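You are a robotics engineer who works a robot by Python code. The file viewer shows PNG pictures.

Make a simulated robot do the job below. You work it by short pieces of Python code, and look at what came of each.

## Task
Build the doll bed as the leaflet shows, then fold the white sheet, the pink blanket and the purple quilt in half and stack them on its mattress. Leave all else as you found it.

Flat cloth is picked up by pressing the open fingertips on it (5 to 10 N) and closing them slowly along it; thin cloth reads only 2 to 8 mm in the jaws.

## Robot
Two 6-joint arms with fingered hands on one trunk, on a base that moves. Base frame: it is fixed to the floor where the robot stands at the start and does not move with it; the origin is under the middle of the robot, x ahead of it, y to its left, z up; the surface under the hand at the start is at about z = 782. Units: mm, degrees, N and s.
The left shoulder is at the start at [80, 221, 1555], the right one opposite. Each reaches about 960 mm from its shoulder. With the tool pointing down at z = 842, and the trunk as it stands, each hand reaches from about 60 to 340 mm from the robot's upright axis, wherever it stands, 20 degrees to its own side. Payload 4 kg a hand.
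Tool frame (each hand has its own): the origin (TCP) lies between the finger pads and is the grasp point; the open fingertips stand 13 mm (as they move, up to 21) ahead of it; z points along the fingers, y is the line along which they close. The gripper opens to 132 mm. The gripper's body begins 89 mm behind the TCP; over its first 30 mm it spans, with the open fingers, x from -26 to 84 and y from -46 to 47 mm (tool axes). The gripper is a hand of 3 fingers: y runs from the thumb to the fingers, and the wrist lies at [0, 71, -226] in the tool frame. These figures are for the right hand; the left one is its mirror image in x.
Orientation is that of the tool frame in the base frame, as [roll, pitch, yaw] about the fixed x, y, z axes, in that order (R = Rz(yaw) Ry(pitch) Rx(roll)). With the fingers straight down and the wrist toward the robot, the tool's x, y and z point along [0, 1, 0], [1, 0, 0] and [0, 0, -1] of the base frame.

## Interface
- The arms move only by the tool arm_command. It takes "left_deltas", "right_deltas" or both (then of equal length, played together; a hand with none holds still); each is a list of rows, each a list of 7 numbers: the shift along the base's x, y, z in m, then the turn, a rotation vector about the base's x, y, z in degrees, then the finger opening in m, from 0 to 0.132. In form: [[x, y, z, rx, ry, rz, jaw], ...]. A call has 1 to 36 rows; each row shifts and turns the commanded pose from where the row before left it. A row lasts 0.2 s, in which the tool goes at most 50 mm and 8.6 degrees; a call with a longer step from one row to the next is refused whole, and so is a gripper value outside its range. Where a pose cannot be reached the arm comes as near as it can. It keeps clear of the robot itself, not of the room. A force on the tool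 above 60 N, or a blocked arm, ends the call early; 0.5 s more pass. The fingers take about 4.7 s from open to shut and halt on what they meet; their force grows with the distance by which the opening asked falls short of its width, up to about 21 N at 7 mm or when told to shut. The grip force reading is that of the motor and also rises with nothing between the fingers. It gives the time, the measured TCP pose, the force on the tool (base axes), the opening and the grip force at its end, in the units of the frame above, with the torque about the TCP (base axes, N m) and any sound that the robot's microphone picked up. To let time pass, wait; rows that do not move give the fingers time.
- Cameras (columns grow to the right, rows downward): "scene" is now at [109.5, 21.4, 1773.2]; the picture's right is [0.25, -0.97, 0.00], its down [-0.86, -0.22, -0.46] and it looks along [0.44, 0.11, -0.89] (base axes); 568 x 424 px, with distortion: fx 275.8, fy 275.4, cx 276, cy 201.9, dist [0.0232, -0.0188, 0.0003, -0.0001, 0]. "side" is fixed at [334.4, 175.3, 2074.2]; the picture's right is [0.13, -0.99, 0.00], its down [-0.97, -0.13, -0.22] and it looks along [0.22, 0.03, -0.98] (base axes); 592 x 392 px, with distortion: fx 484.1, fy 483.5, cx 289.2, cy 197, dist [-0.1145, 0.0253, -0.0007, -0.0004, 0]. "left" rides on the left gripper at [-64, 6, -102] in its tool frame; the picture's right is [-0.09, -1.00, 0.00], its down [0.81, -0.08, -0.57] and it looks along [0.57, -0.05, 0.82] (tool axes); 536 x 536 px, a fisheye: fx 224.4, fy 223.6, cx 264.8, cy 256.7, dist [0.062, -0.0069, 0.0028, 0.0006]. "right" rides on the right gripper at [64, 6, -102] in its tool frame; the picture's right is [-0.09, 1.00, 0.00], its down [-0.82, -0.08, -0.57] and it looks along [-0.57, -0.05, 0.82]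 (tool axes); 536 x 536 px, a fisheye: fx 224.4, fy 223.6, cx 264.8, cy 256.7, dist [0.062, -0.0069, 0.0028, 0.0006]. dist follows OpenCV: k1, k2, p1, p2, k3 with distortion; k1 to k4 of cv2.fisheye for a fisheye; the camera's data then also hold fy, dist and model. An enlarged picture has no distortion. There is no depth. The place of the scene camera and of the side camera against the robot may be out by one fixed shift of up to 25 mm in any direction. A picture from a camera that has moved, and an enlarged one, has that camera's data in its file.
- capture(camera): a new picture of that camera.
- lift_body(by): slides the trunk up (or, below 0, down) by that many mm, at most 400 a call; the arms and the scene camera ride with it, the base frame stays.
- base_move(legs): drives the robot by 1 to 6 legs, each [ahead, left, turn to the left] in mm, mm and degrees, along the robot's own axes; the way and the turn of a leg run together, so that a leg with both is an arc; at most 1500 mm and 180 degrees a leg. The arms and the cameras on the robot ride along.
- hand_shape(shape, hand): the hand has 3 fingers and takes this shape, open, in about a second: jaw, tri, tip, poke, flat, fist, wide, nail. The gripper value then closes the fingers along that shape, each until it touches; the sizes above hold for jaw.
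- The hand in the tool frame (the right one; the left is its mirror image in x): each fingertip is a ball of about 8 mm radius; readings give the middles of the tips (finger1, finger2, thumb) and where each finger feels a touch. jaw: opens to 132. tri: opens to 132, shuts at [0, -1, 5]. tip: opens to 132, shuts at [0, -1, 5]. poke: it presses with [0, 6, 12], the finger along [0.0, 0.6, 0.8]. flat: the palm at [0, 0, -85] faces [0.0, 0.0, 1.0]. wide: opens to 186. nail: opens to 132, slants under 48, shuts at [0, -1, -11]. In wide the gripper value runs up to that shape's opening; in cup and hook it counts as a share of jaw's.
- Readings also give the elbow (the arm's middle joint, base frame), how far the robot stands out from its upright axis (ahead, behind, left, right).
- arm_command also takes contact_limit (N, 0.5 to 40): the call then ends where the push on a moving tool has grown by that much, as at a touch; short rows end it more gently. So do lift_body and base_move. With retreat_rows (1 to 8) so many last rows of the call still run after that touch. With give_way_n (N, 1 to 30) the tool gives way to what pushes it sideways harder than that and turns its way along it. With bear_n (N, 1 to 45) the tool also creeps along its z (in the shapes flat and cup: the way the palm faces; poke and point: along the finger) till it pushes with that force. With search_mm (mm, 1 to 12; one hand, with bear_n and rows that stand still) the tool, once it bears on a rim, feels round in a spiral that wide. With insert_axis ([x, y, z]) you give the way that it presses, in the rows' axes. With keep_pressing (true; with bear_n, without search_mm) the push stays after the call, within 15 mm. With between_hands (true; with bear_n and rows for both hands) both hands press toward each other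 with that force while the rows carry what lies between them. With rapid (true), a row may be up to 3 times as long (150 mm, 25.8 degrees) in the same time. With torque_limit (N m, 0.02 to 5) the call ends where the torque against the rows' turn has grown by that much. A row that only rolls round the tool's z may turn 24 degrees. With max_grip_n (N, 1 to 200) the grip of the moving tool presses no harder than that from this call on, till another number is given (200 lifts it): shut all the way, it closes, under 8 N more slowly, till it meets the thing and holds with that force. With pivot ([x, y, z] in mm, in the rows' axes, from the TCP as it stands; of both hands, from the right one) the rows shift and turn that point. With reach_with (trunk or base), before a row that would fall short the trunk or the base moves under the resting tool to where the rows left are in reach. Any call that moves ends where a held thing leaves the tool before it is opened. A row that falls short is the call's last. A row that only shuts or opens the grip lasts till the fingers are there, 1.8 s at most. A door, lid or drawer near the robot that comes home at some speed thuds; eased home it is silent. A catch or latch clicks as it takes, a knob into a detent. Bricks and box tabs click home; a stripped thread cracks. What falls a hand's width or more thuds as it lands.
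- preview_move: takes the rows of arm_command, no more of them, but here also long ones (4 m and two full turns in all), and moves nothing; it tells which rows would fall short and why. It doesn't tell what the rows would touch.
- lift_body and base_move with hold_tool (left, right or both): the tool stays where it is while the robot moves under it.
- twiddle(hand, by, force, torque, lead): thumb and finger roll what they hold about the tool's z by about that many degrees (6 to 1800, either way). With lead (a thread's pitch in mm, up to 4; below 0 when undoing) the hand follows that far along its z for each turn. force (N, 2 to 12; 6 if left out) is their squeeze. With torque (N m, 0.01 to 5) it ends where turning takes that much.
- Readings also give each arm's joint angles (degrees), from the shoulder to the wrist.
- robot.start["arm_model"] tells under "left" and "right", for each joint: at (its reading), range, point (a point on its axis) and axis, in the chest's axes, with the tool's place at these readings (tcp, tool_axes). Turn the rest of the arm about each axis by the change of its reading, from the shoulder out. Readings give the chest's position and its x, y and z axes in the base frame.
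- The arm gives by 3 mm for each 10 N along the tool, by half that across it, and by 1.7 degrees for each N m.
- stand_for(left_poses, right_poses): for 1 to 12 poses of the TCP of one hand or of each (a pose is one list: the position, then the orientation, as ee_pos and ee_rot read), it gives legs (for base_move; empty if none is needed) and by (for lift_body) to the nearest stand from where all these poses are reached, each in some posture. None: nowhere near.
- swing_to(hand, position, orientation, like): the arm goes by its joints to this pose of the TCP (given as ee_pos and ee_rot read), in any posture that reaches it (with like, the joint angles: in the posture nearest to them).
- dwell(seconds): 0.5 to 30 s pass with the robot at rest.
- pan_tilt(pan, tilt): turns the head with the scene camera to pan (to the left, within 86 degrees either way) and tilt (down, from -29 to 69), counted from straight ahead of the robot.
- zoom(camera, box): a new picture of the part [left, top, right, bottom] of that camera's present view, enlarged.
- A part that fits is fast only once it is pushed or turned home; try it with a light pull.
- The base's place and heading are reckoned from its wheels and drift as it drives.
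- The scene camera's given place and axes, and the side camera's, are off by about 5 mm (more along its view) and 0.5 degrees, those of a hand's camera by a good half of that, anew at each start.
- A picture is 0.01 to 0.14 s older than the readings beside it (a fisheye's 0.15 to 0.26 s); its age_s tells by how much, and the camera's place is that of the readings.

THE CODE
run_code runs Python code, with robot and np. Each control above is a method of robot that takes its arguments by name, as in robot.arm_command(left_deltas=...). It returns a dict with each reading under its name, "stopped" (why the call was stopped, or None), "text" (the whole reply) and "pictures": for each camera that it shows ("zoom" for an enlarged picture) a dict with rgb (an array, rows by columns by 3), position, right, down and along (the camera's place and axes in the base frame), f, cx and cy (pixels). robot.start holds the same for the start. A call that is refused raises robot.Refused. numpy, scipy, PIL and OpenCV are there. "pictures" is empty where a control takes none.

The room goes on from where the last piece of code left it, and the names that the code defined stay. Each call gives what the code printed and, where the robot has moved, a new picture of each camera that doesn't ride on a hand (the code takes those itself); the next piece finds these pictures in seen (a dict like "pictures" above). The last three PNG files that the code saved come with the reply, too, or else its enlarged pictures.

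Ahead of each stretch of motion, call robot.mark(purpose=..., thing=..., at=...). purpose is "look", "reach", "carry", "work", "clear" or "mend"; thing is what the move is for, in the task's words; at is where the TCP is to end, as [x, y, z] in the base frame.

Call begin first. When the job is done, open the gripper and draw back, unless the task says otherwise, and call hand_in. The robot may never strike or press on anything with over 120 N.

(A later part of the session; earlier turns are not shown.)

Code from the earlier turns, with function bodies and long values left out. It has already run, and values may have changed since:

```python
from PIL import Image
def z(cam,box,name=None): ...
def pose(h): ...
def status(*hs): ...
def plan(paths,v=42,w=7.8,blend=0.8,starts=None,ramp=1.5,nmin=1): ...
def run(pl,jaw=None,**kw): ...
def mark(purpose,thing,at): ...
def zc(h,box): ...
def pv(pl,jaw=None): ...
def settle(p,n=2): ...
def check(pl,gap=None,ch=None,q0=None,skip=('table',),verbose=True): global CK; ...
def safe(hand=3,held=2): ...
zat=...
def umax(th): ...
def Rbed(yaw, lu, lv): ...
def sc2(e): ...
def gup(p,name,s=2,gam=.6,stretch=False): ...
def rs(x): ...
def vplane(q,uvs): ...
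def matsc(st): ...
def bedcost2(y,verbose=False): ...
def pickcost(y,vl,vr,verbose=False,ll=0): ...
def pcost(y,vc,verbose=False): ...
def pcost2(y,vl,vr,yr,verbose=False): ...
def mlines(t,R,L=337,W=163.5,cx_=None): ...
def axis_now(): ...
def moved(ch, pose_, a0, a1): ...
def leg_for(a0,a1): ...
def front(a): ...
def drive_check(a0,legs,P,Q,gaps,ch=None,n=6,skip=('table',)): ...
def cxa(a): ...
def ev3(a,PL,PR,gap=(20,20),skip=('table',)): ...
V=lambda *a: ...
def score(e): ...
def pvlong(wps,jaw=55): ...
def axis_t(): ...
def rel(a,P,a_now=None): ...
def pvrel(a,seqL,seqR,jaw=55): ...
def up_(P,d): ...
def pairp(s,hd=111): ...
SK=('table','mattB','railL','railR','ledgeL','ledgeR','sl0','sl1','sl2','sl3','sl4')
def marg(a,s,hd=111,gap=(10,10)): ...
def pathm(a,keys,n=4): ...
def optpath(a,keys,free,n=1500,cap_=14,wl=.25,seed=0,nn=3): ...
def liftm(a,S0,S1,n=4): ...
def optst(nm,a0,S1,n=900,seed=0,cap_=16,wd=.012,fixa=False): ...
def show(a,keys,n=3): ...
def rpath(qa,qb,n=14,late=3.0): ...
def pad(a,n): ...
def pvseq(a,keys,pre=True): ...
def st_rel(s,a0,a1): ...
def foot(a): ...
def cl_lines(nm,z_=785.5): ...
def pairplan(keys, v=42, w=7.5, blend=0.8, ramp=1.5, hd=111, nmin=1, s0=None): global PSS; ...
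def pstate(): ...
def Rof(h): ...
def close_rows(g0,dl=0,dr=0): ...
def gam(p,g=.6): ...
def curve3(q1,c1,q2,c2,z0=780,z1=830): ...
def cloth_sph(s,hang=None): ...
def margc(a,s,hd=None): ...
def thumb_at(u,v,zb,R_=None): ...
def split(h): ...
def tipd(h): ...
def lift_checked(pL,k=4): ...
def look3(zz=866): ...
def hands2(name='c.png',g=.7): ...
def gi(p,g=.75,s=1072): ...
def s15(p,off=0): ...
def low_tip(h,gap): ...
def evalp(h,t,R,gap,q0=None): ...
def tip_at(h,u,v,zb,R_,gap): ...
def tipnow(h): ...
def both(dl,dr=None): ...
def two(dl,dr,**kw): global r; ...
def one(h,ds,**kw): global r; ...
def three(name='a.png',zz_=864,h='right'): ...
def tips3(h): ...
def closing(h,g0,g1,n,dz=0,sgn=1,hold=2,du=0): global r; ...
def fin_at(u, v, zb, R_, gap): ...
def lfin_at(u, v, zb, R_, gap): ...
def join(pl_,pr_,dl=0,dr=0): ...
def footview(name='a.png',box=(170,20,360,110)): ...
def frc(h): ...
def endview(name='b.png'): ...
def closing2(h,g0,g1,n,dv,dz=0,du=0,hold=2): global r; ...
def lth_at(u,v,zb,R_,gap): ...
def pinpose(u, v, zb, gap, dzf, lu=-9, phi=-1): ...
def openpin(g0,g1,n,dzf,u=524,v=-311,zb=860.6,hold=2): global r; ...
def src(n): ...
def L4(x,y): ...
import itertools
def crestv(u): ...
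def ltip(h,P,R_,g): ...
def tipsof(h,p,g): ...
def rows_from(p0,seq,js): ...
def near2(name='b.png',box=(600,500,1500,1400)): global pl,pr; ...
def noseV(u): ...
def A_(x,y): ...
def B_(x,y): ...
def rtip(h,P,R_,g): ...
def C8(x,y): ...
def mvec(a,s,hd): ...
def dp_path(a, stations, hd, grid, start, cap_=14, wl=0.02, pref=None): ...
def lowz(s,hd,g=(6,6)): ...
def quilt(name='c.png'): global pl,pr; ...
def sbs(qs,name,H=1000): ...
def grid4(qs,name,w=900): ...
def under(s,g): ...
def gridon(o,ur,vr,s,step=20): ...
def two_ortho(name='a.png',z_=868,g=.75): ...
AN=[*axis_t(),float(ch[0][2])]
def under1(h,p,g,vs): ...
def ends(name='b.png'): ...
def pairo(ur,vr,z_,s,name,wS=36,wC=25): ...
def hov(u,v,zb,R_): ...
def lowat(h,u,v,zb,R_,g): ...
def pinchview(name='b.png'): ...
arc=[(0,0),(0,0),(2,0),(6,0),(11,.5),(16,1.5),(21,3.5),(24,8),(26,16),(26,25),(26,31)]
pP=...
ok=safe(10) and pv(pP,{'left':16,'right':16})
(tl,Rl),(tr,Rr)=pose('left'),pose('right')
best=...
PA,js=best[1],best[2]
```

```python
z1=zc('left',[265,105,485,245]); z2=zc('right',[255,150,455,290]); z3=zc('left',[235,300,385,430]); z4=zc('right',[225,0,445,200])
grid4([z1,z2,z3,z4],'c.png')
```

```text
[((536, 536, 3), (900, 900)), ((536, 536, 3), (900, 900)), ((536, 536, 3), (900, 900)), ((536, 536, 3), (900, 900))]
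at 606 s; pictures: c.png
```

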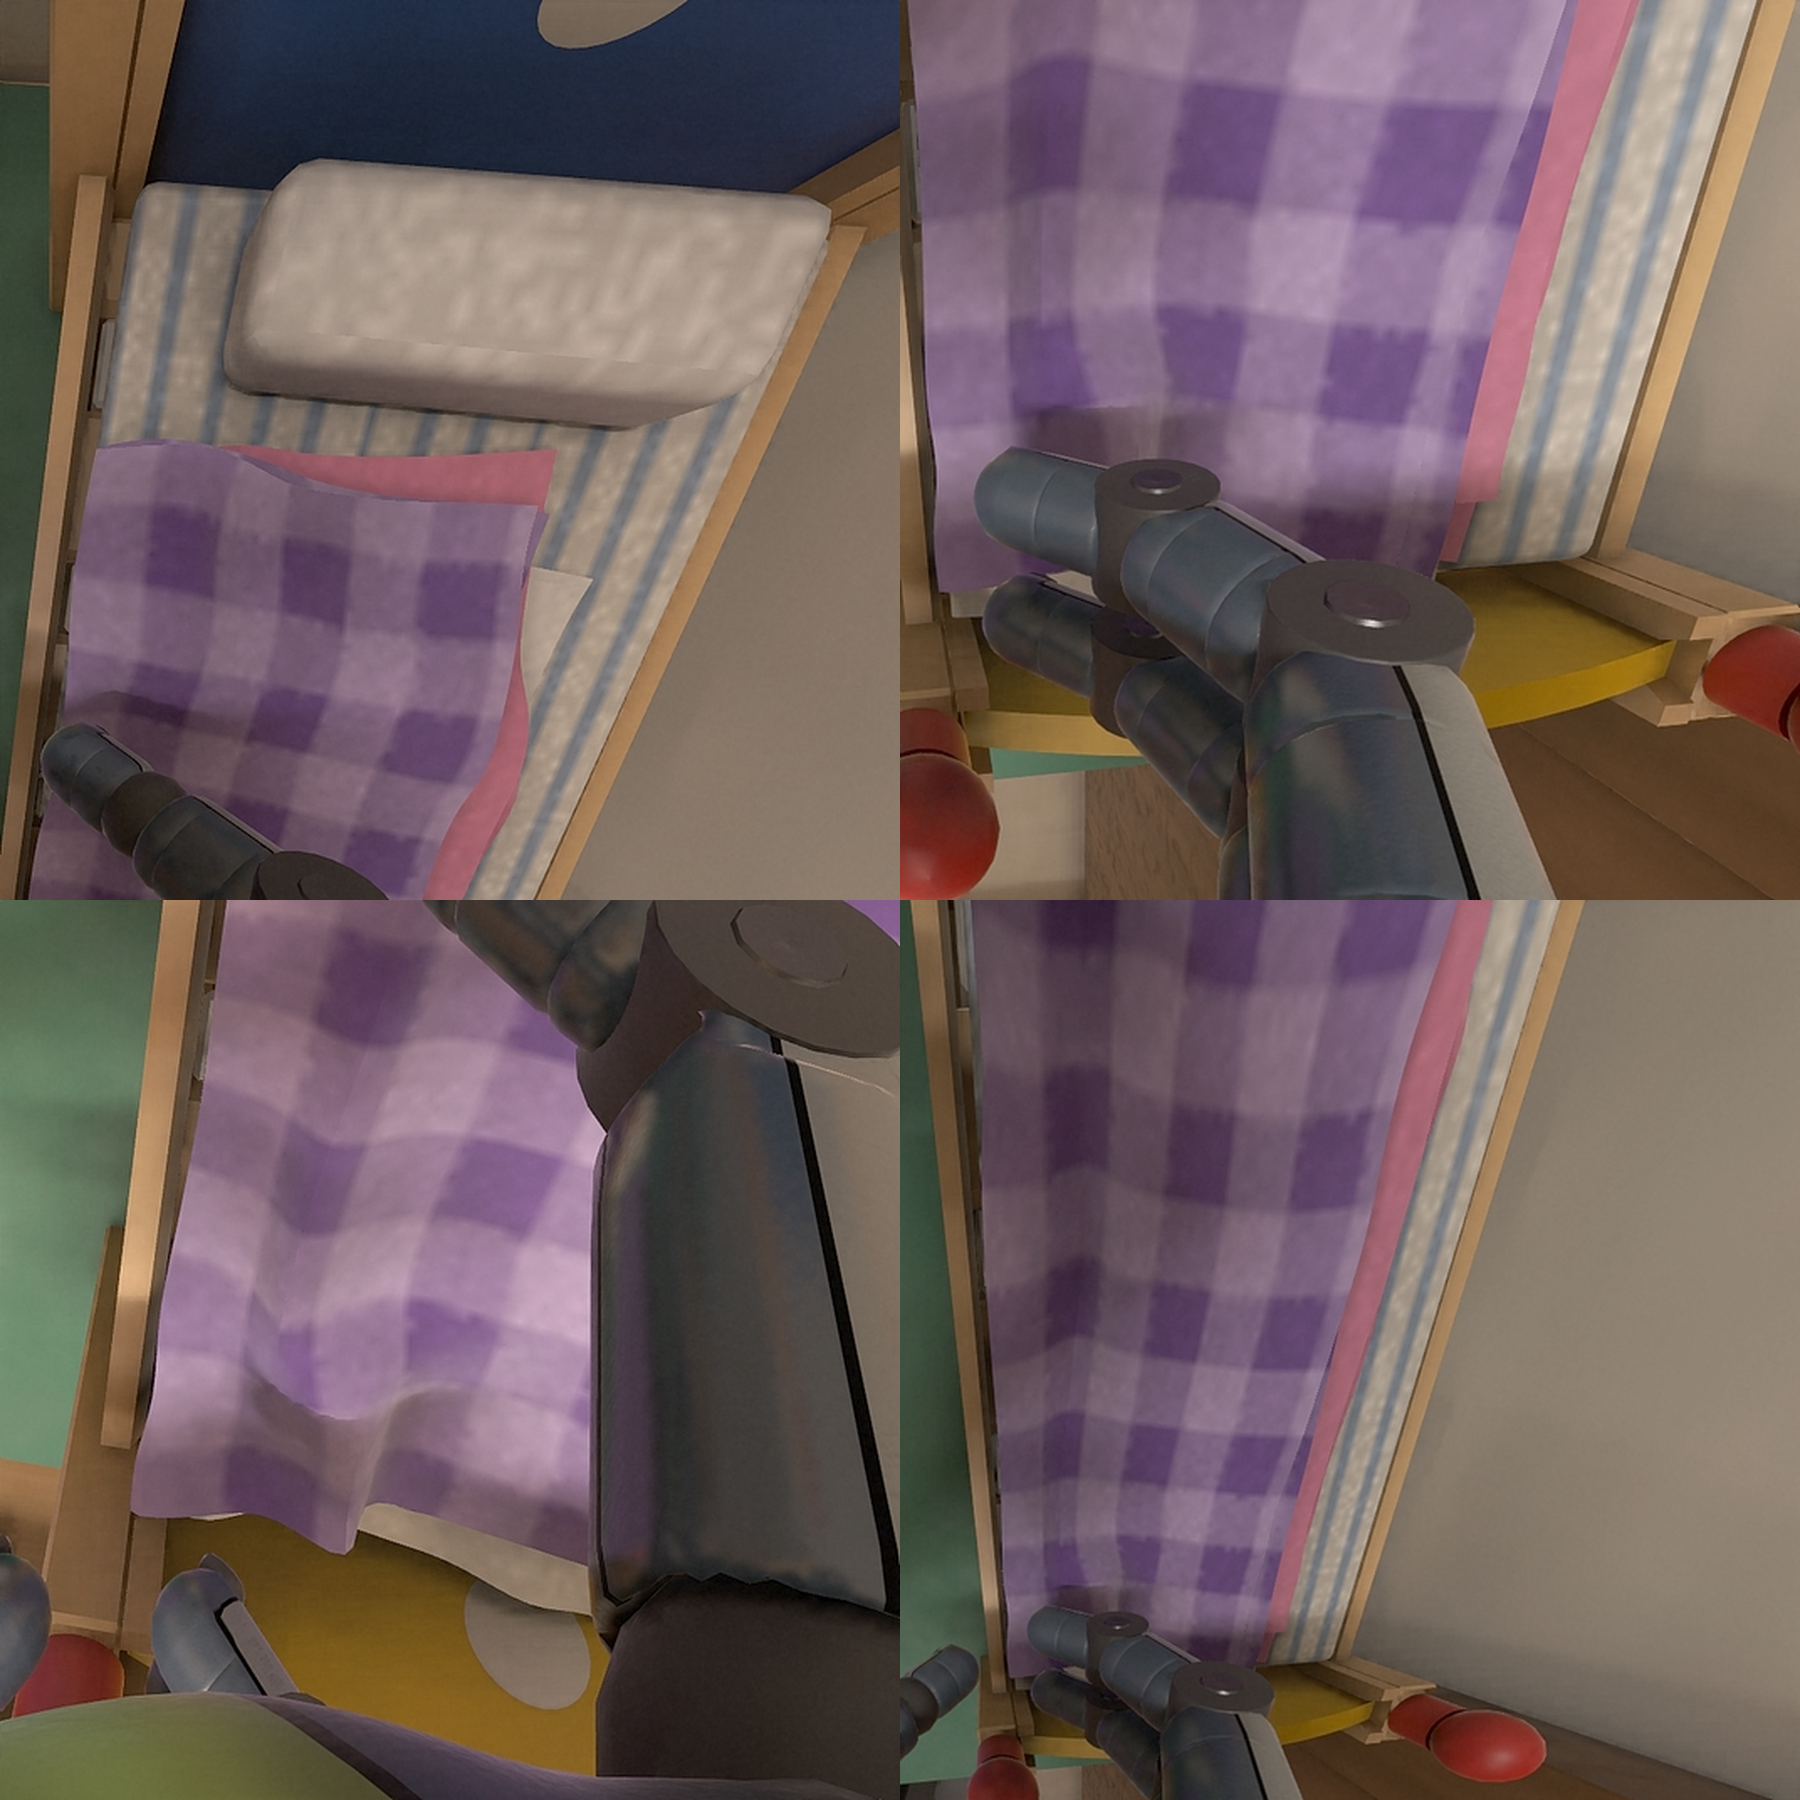

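```python
mark('clear','purple quilt',PA['right'][-1][0])
r=run(settle(PA,2),jaw={'left':js+[76]*2,'right':js+[76]*2}); status('left','right')
TF=three('b.png',866); Q6=two_ortho('a.png',866)
a=zat('side',V(665,-245,870),105); b=zat('scene',V(665,-245,880),72); W=Image.new('RGB',(1900,720)); W.paste(gi(a,.8,950),(0,0)); W.paste(gi(b,.8,950),(950,0)); W.save('c.png')
```

```text
["left joints allow a turn about the tool's z of: [40.0, -60.0]", "right joints allow a turn about the tool's z of: [50.0, -40.0]", 'stops so far: 1']
t 610.2 stopped None
left [608.3 129.9 934.7] yaw 88.3 zax [ 0.179 -0.002 -0.984] F [ 0.9 -0.2  0.9] gap 76.0 grip 0.0 q [  8. -16. 121.  36. -86. 103.]
right [432.   29.7 945.1] yaw -92.0 zax [ 0.119 -0.035 -0.992] F [-0.1 -0.3  0.1] gap 77.8 grip 0.2 q [-44. -13. 122.  32. -86. 115.]
at 610 s; pictures: scene, side, b.png, a.png, c.png
```

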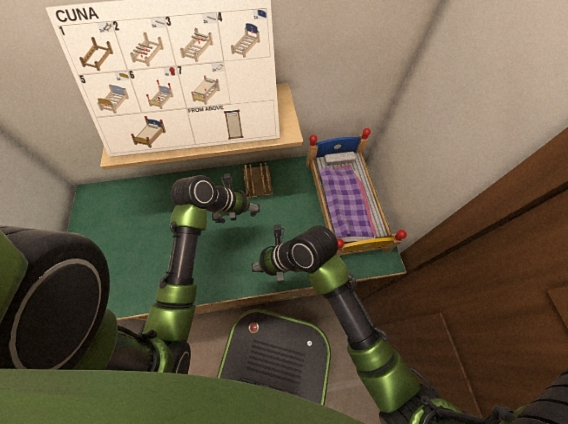

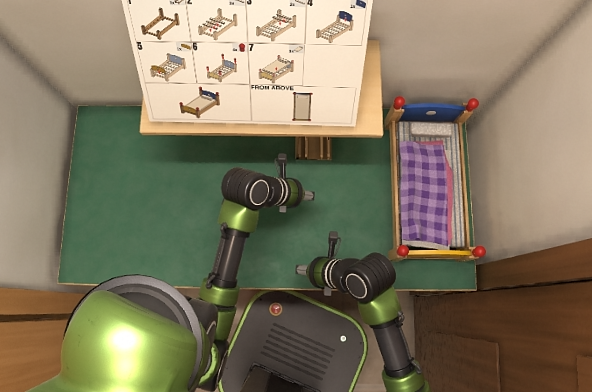

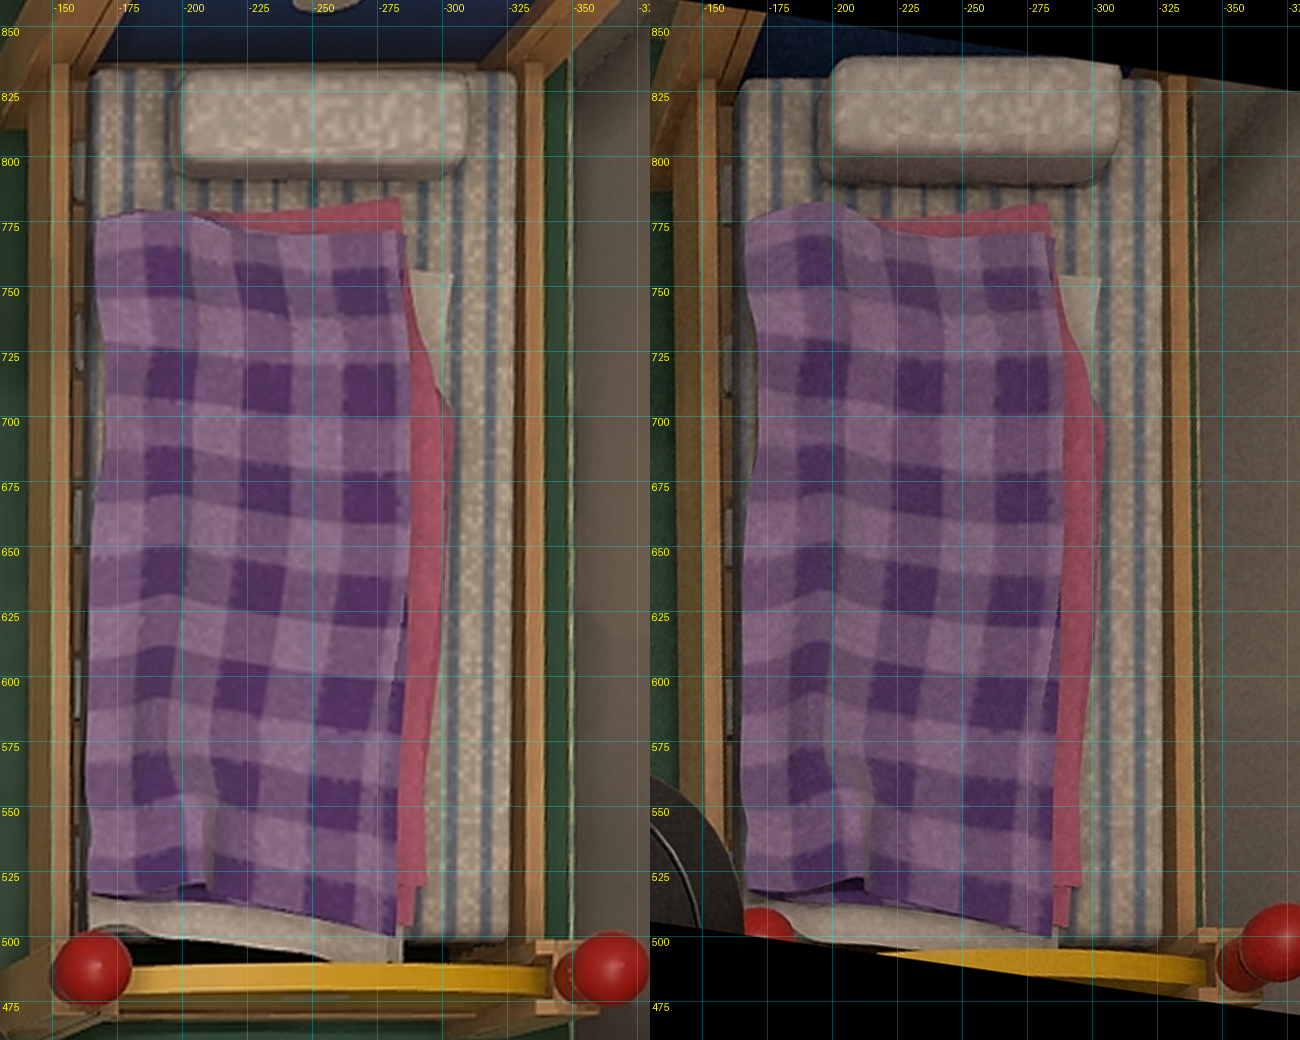

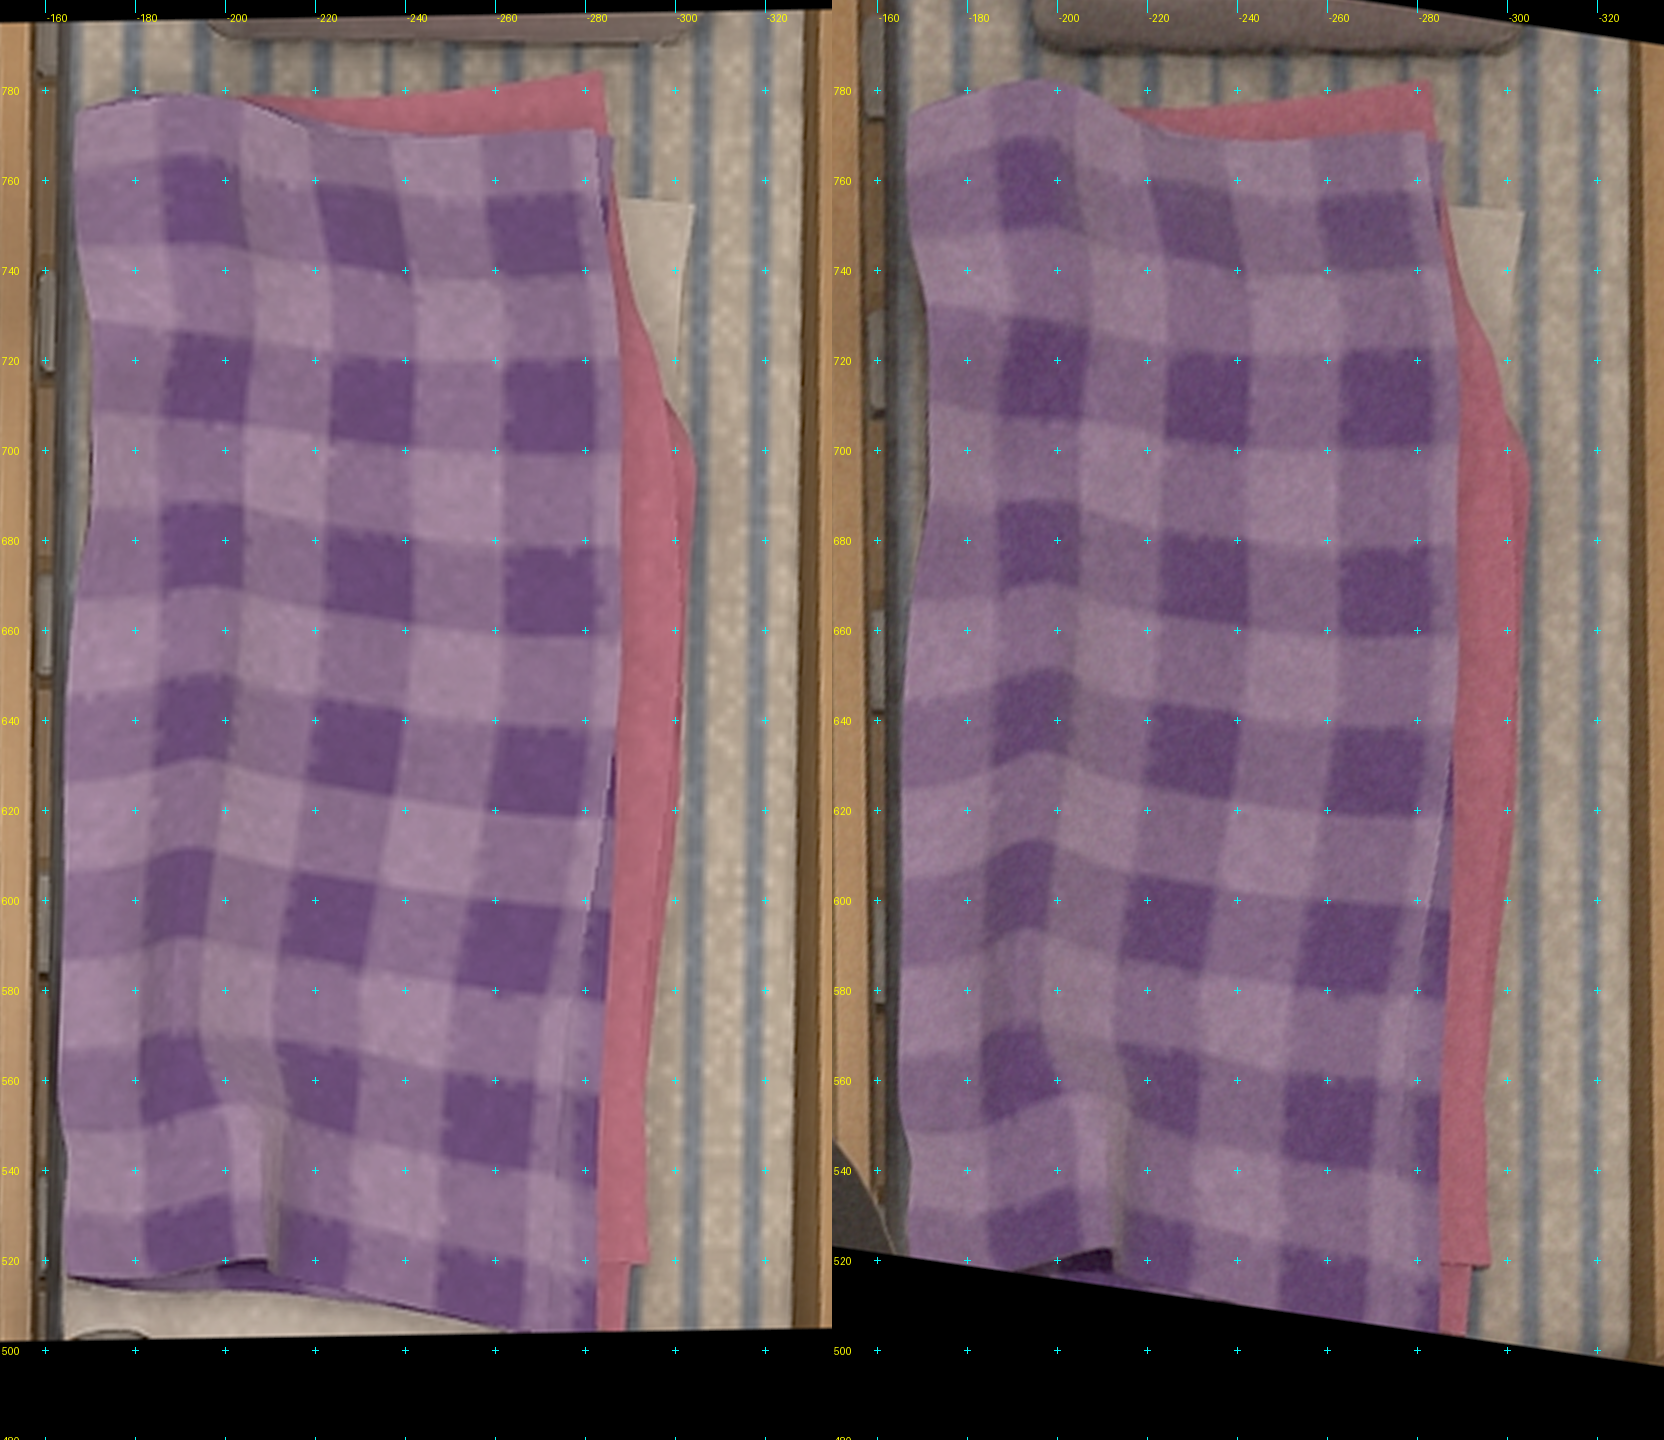

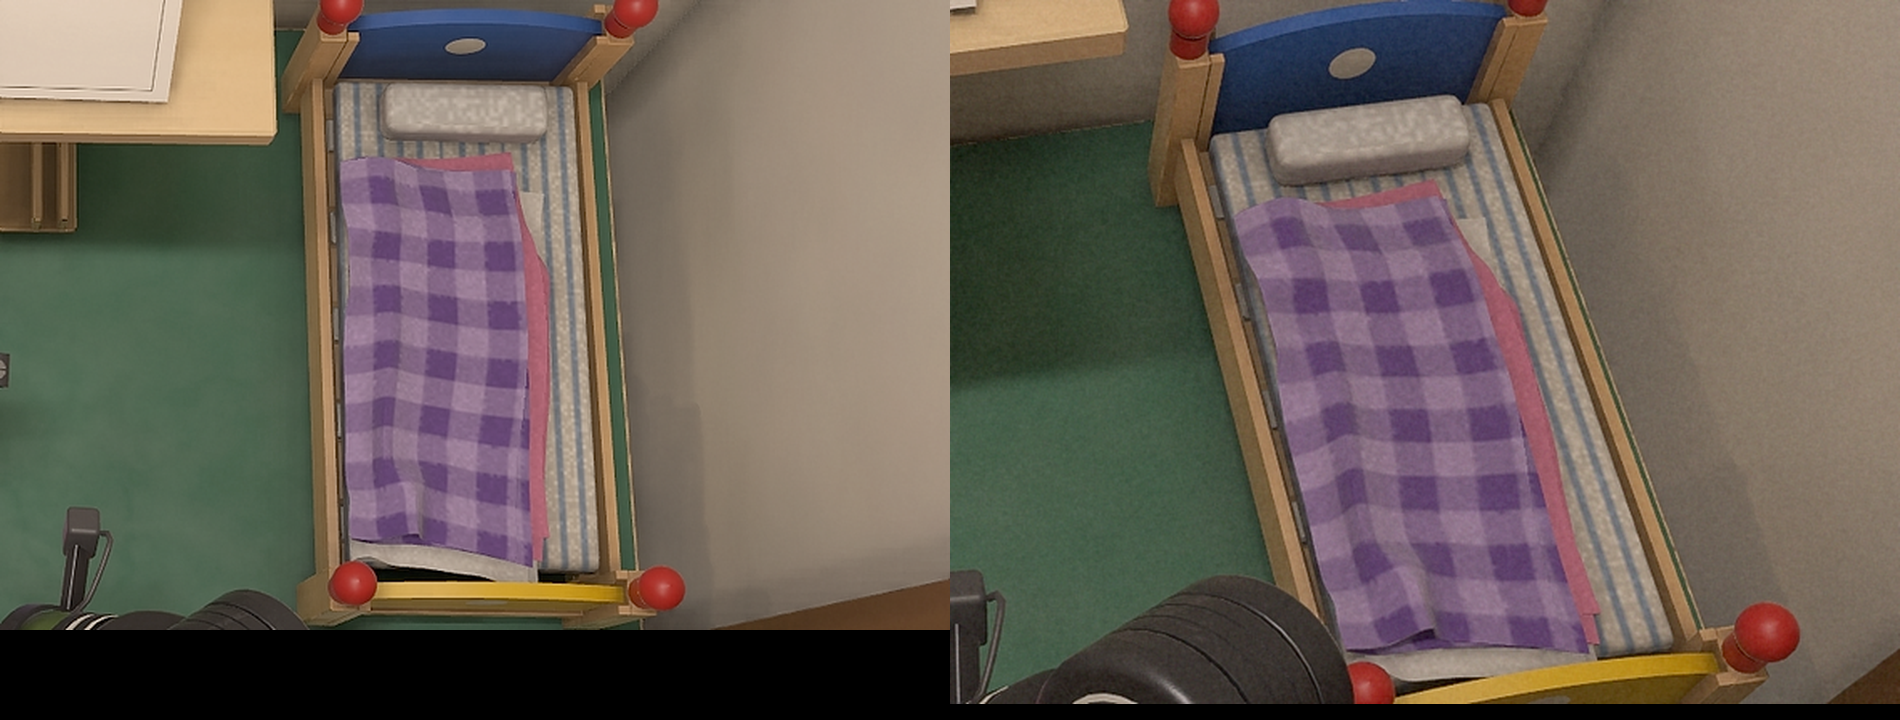

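```python
lf=z('scene',[45,0,285,165]); gi(lf,.9,1500).save('a.png')
s0=robot.start['pictures']['side']['rgb']; s1=robot.capture(camera='side')['pictures']['side']['rgb']
W=Image.new('RGB',(1924,637)); W.paste(Image.fromarray(s0).resize((962,637),Image.LANCZOS),(0,0)); W.paste(Image.fromarray(s1).resize((962,637),Image.LANCZOS),(962,0)); W.save('b.png')
ks_=[zat('scene',V(*P),16) for P in ((855,-153,940),(855,-344,940),(482,-154,912),(482,-344,912))]; grid4(ks_,'c.png',700)
```

```text
[((421, 568, 3), (700, 518)), ((421, 568, 3), (700, 518)), ((421, 568, 3), (700, 518)), ((421, 568, 3), (700, 518))]
at 610 s; pictures: a.png, b.png, c.png
```

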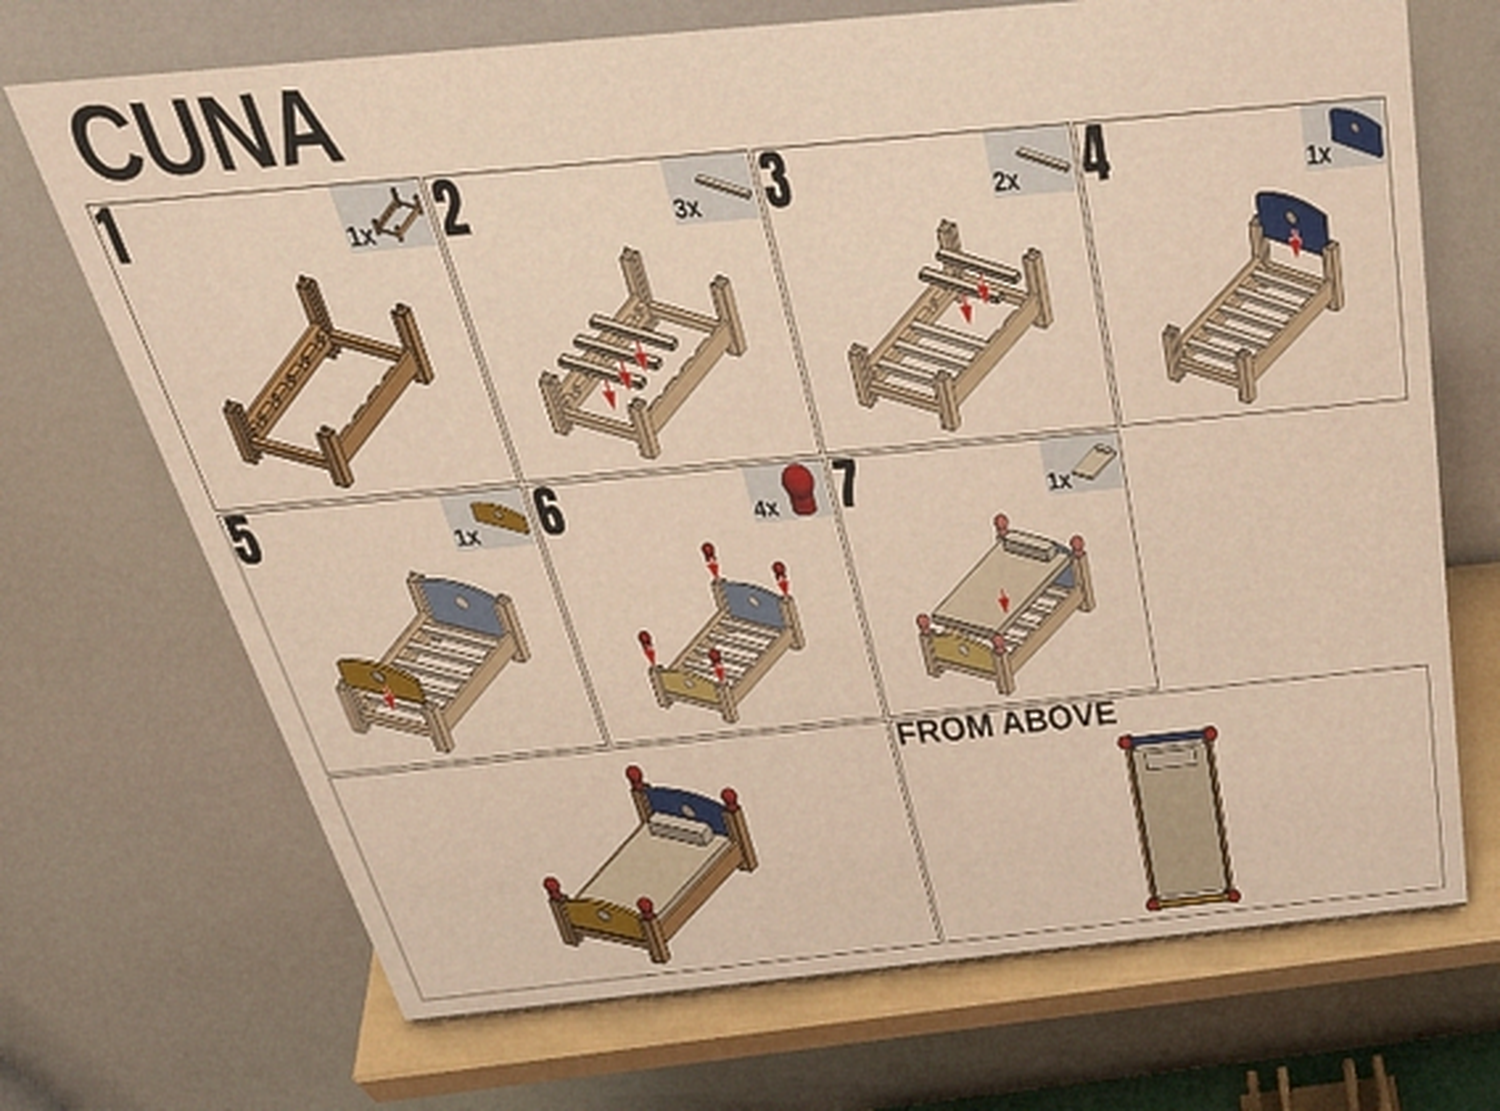

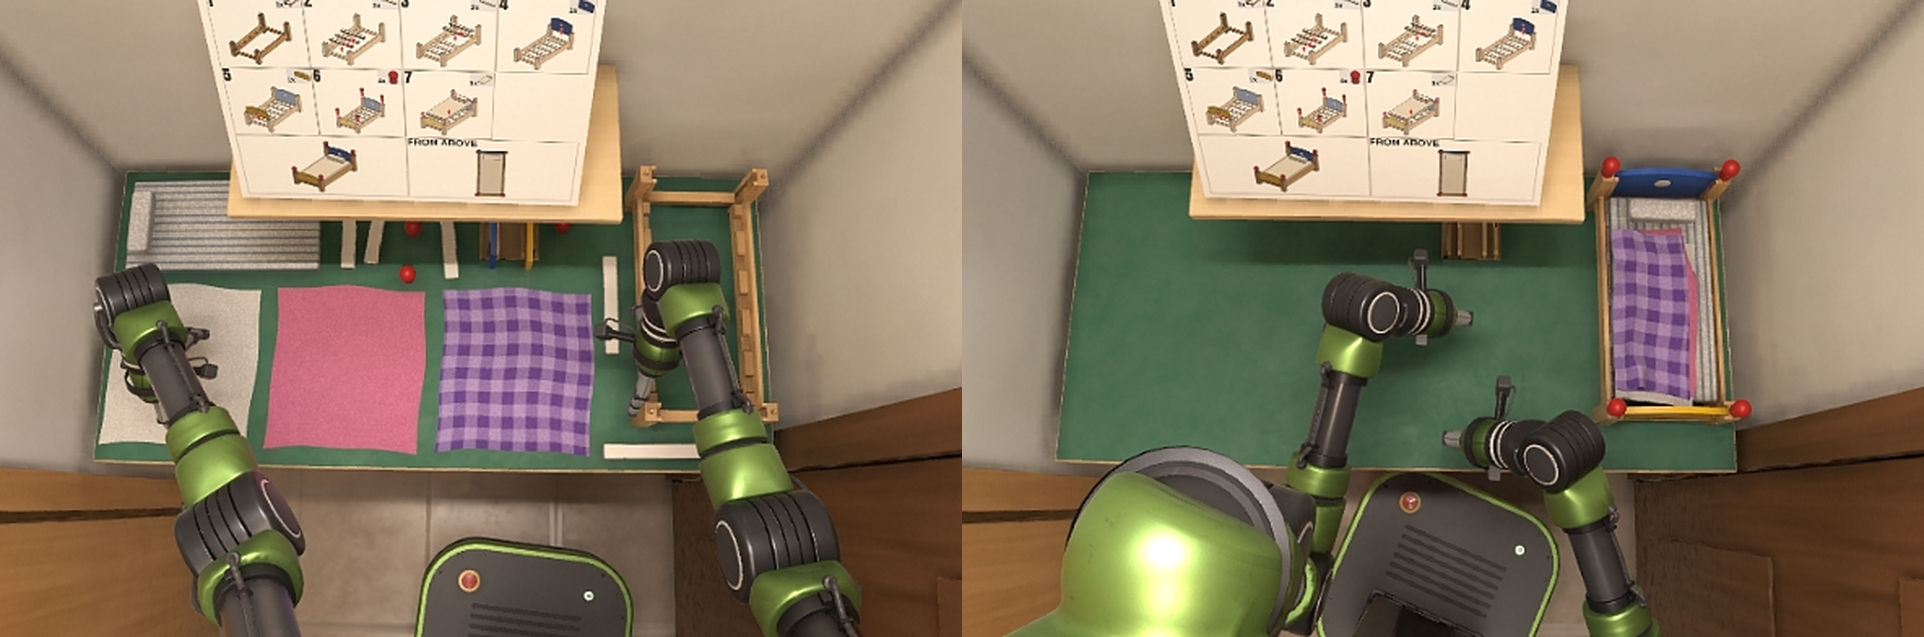

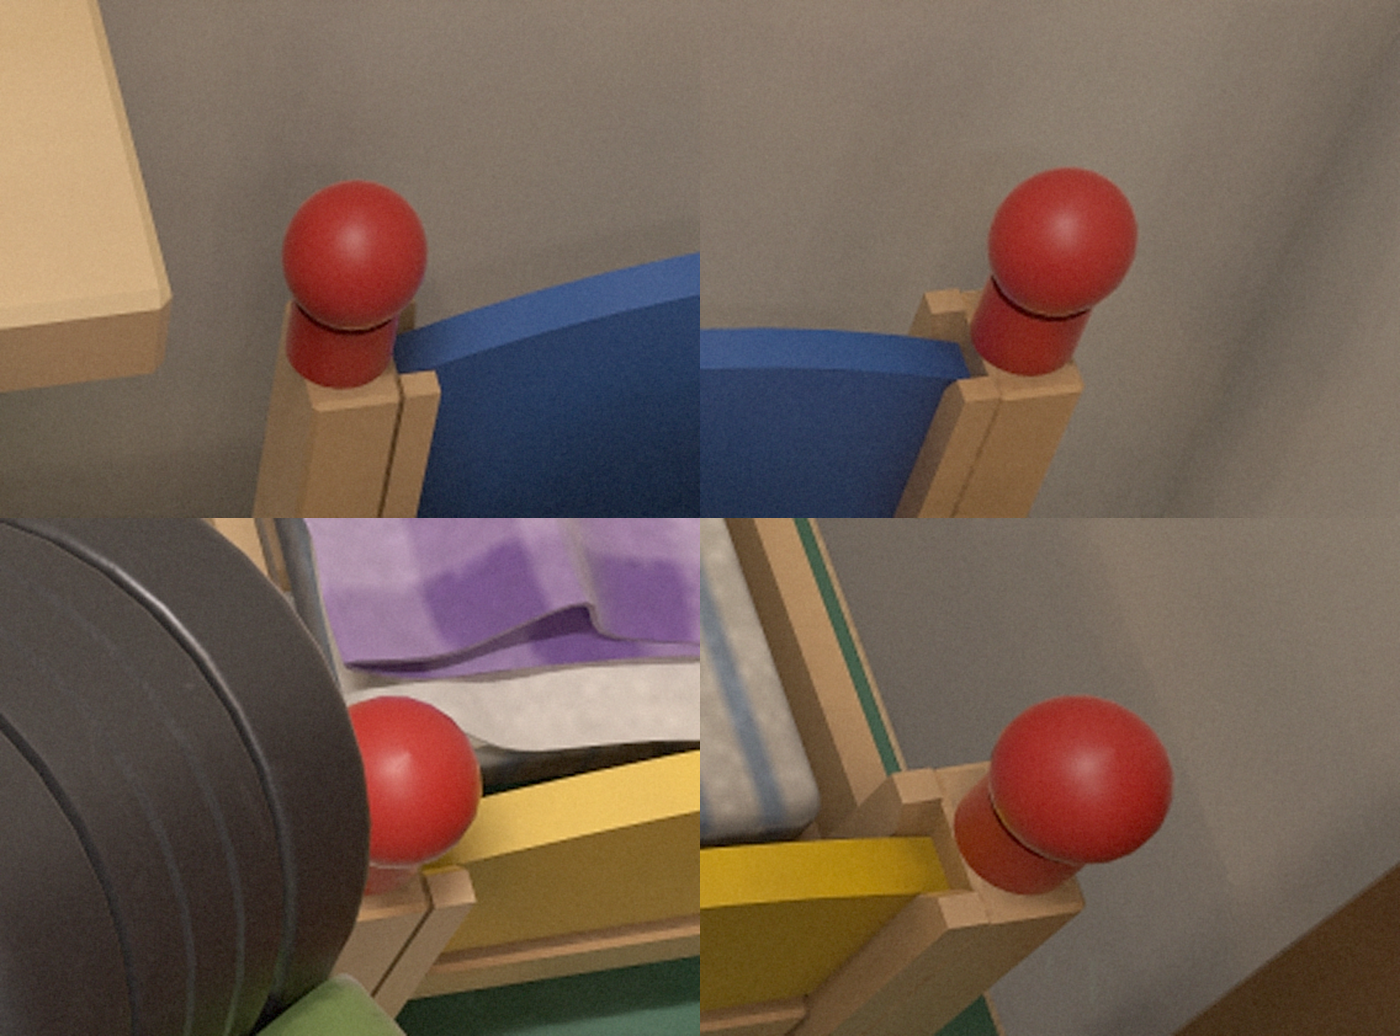

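Request:
hand_in()

```text
Handed in.
```

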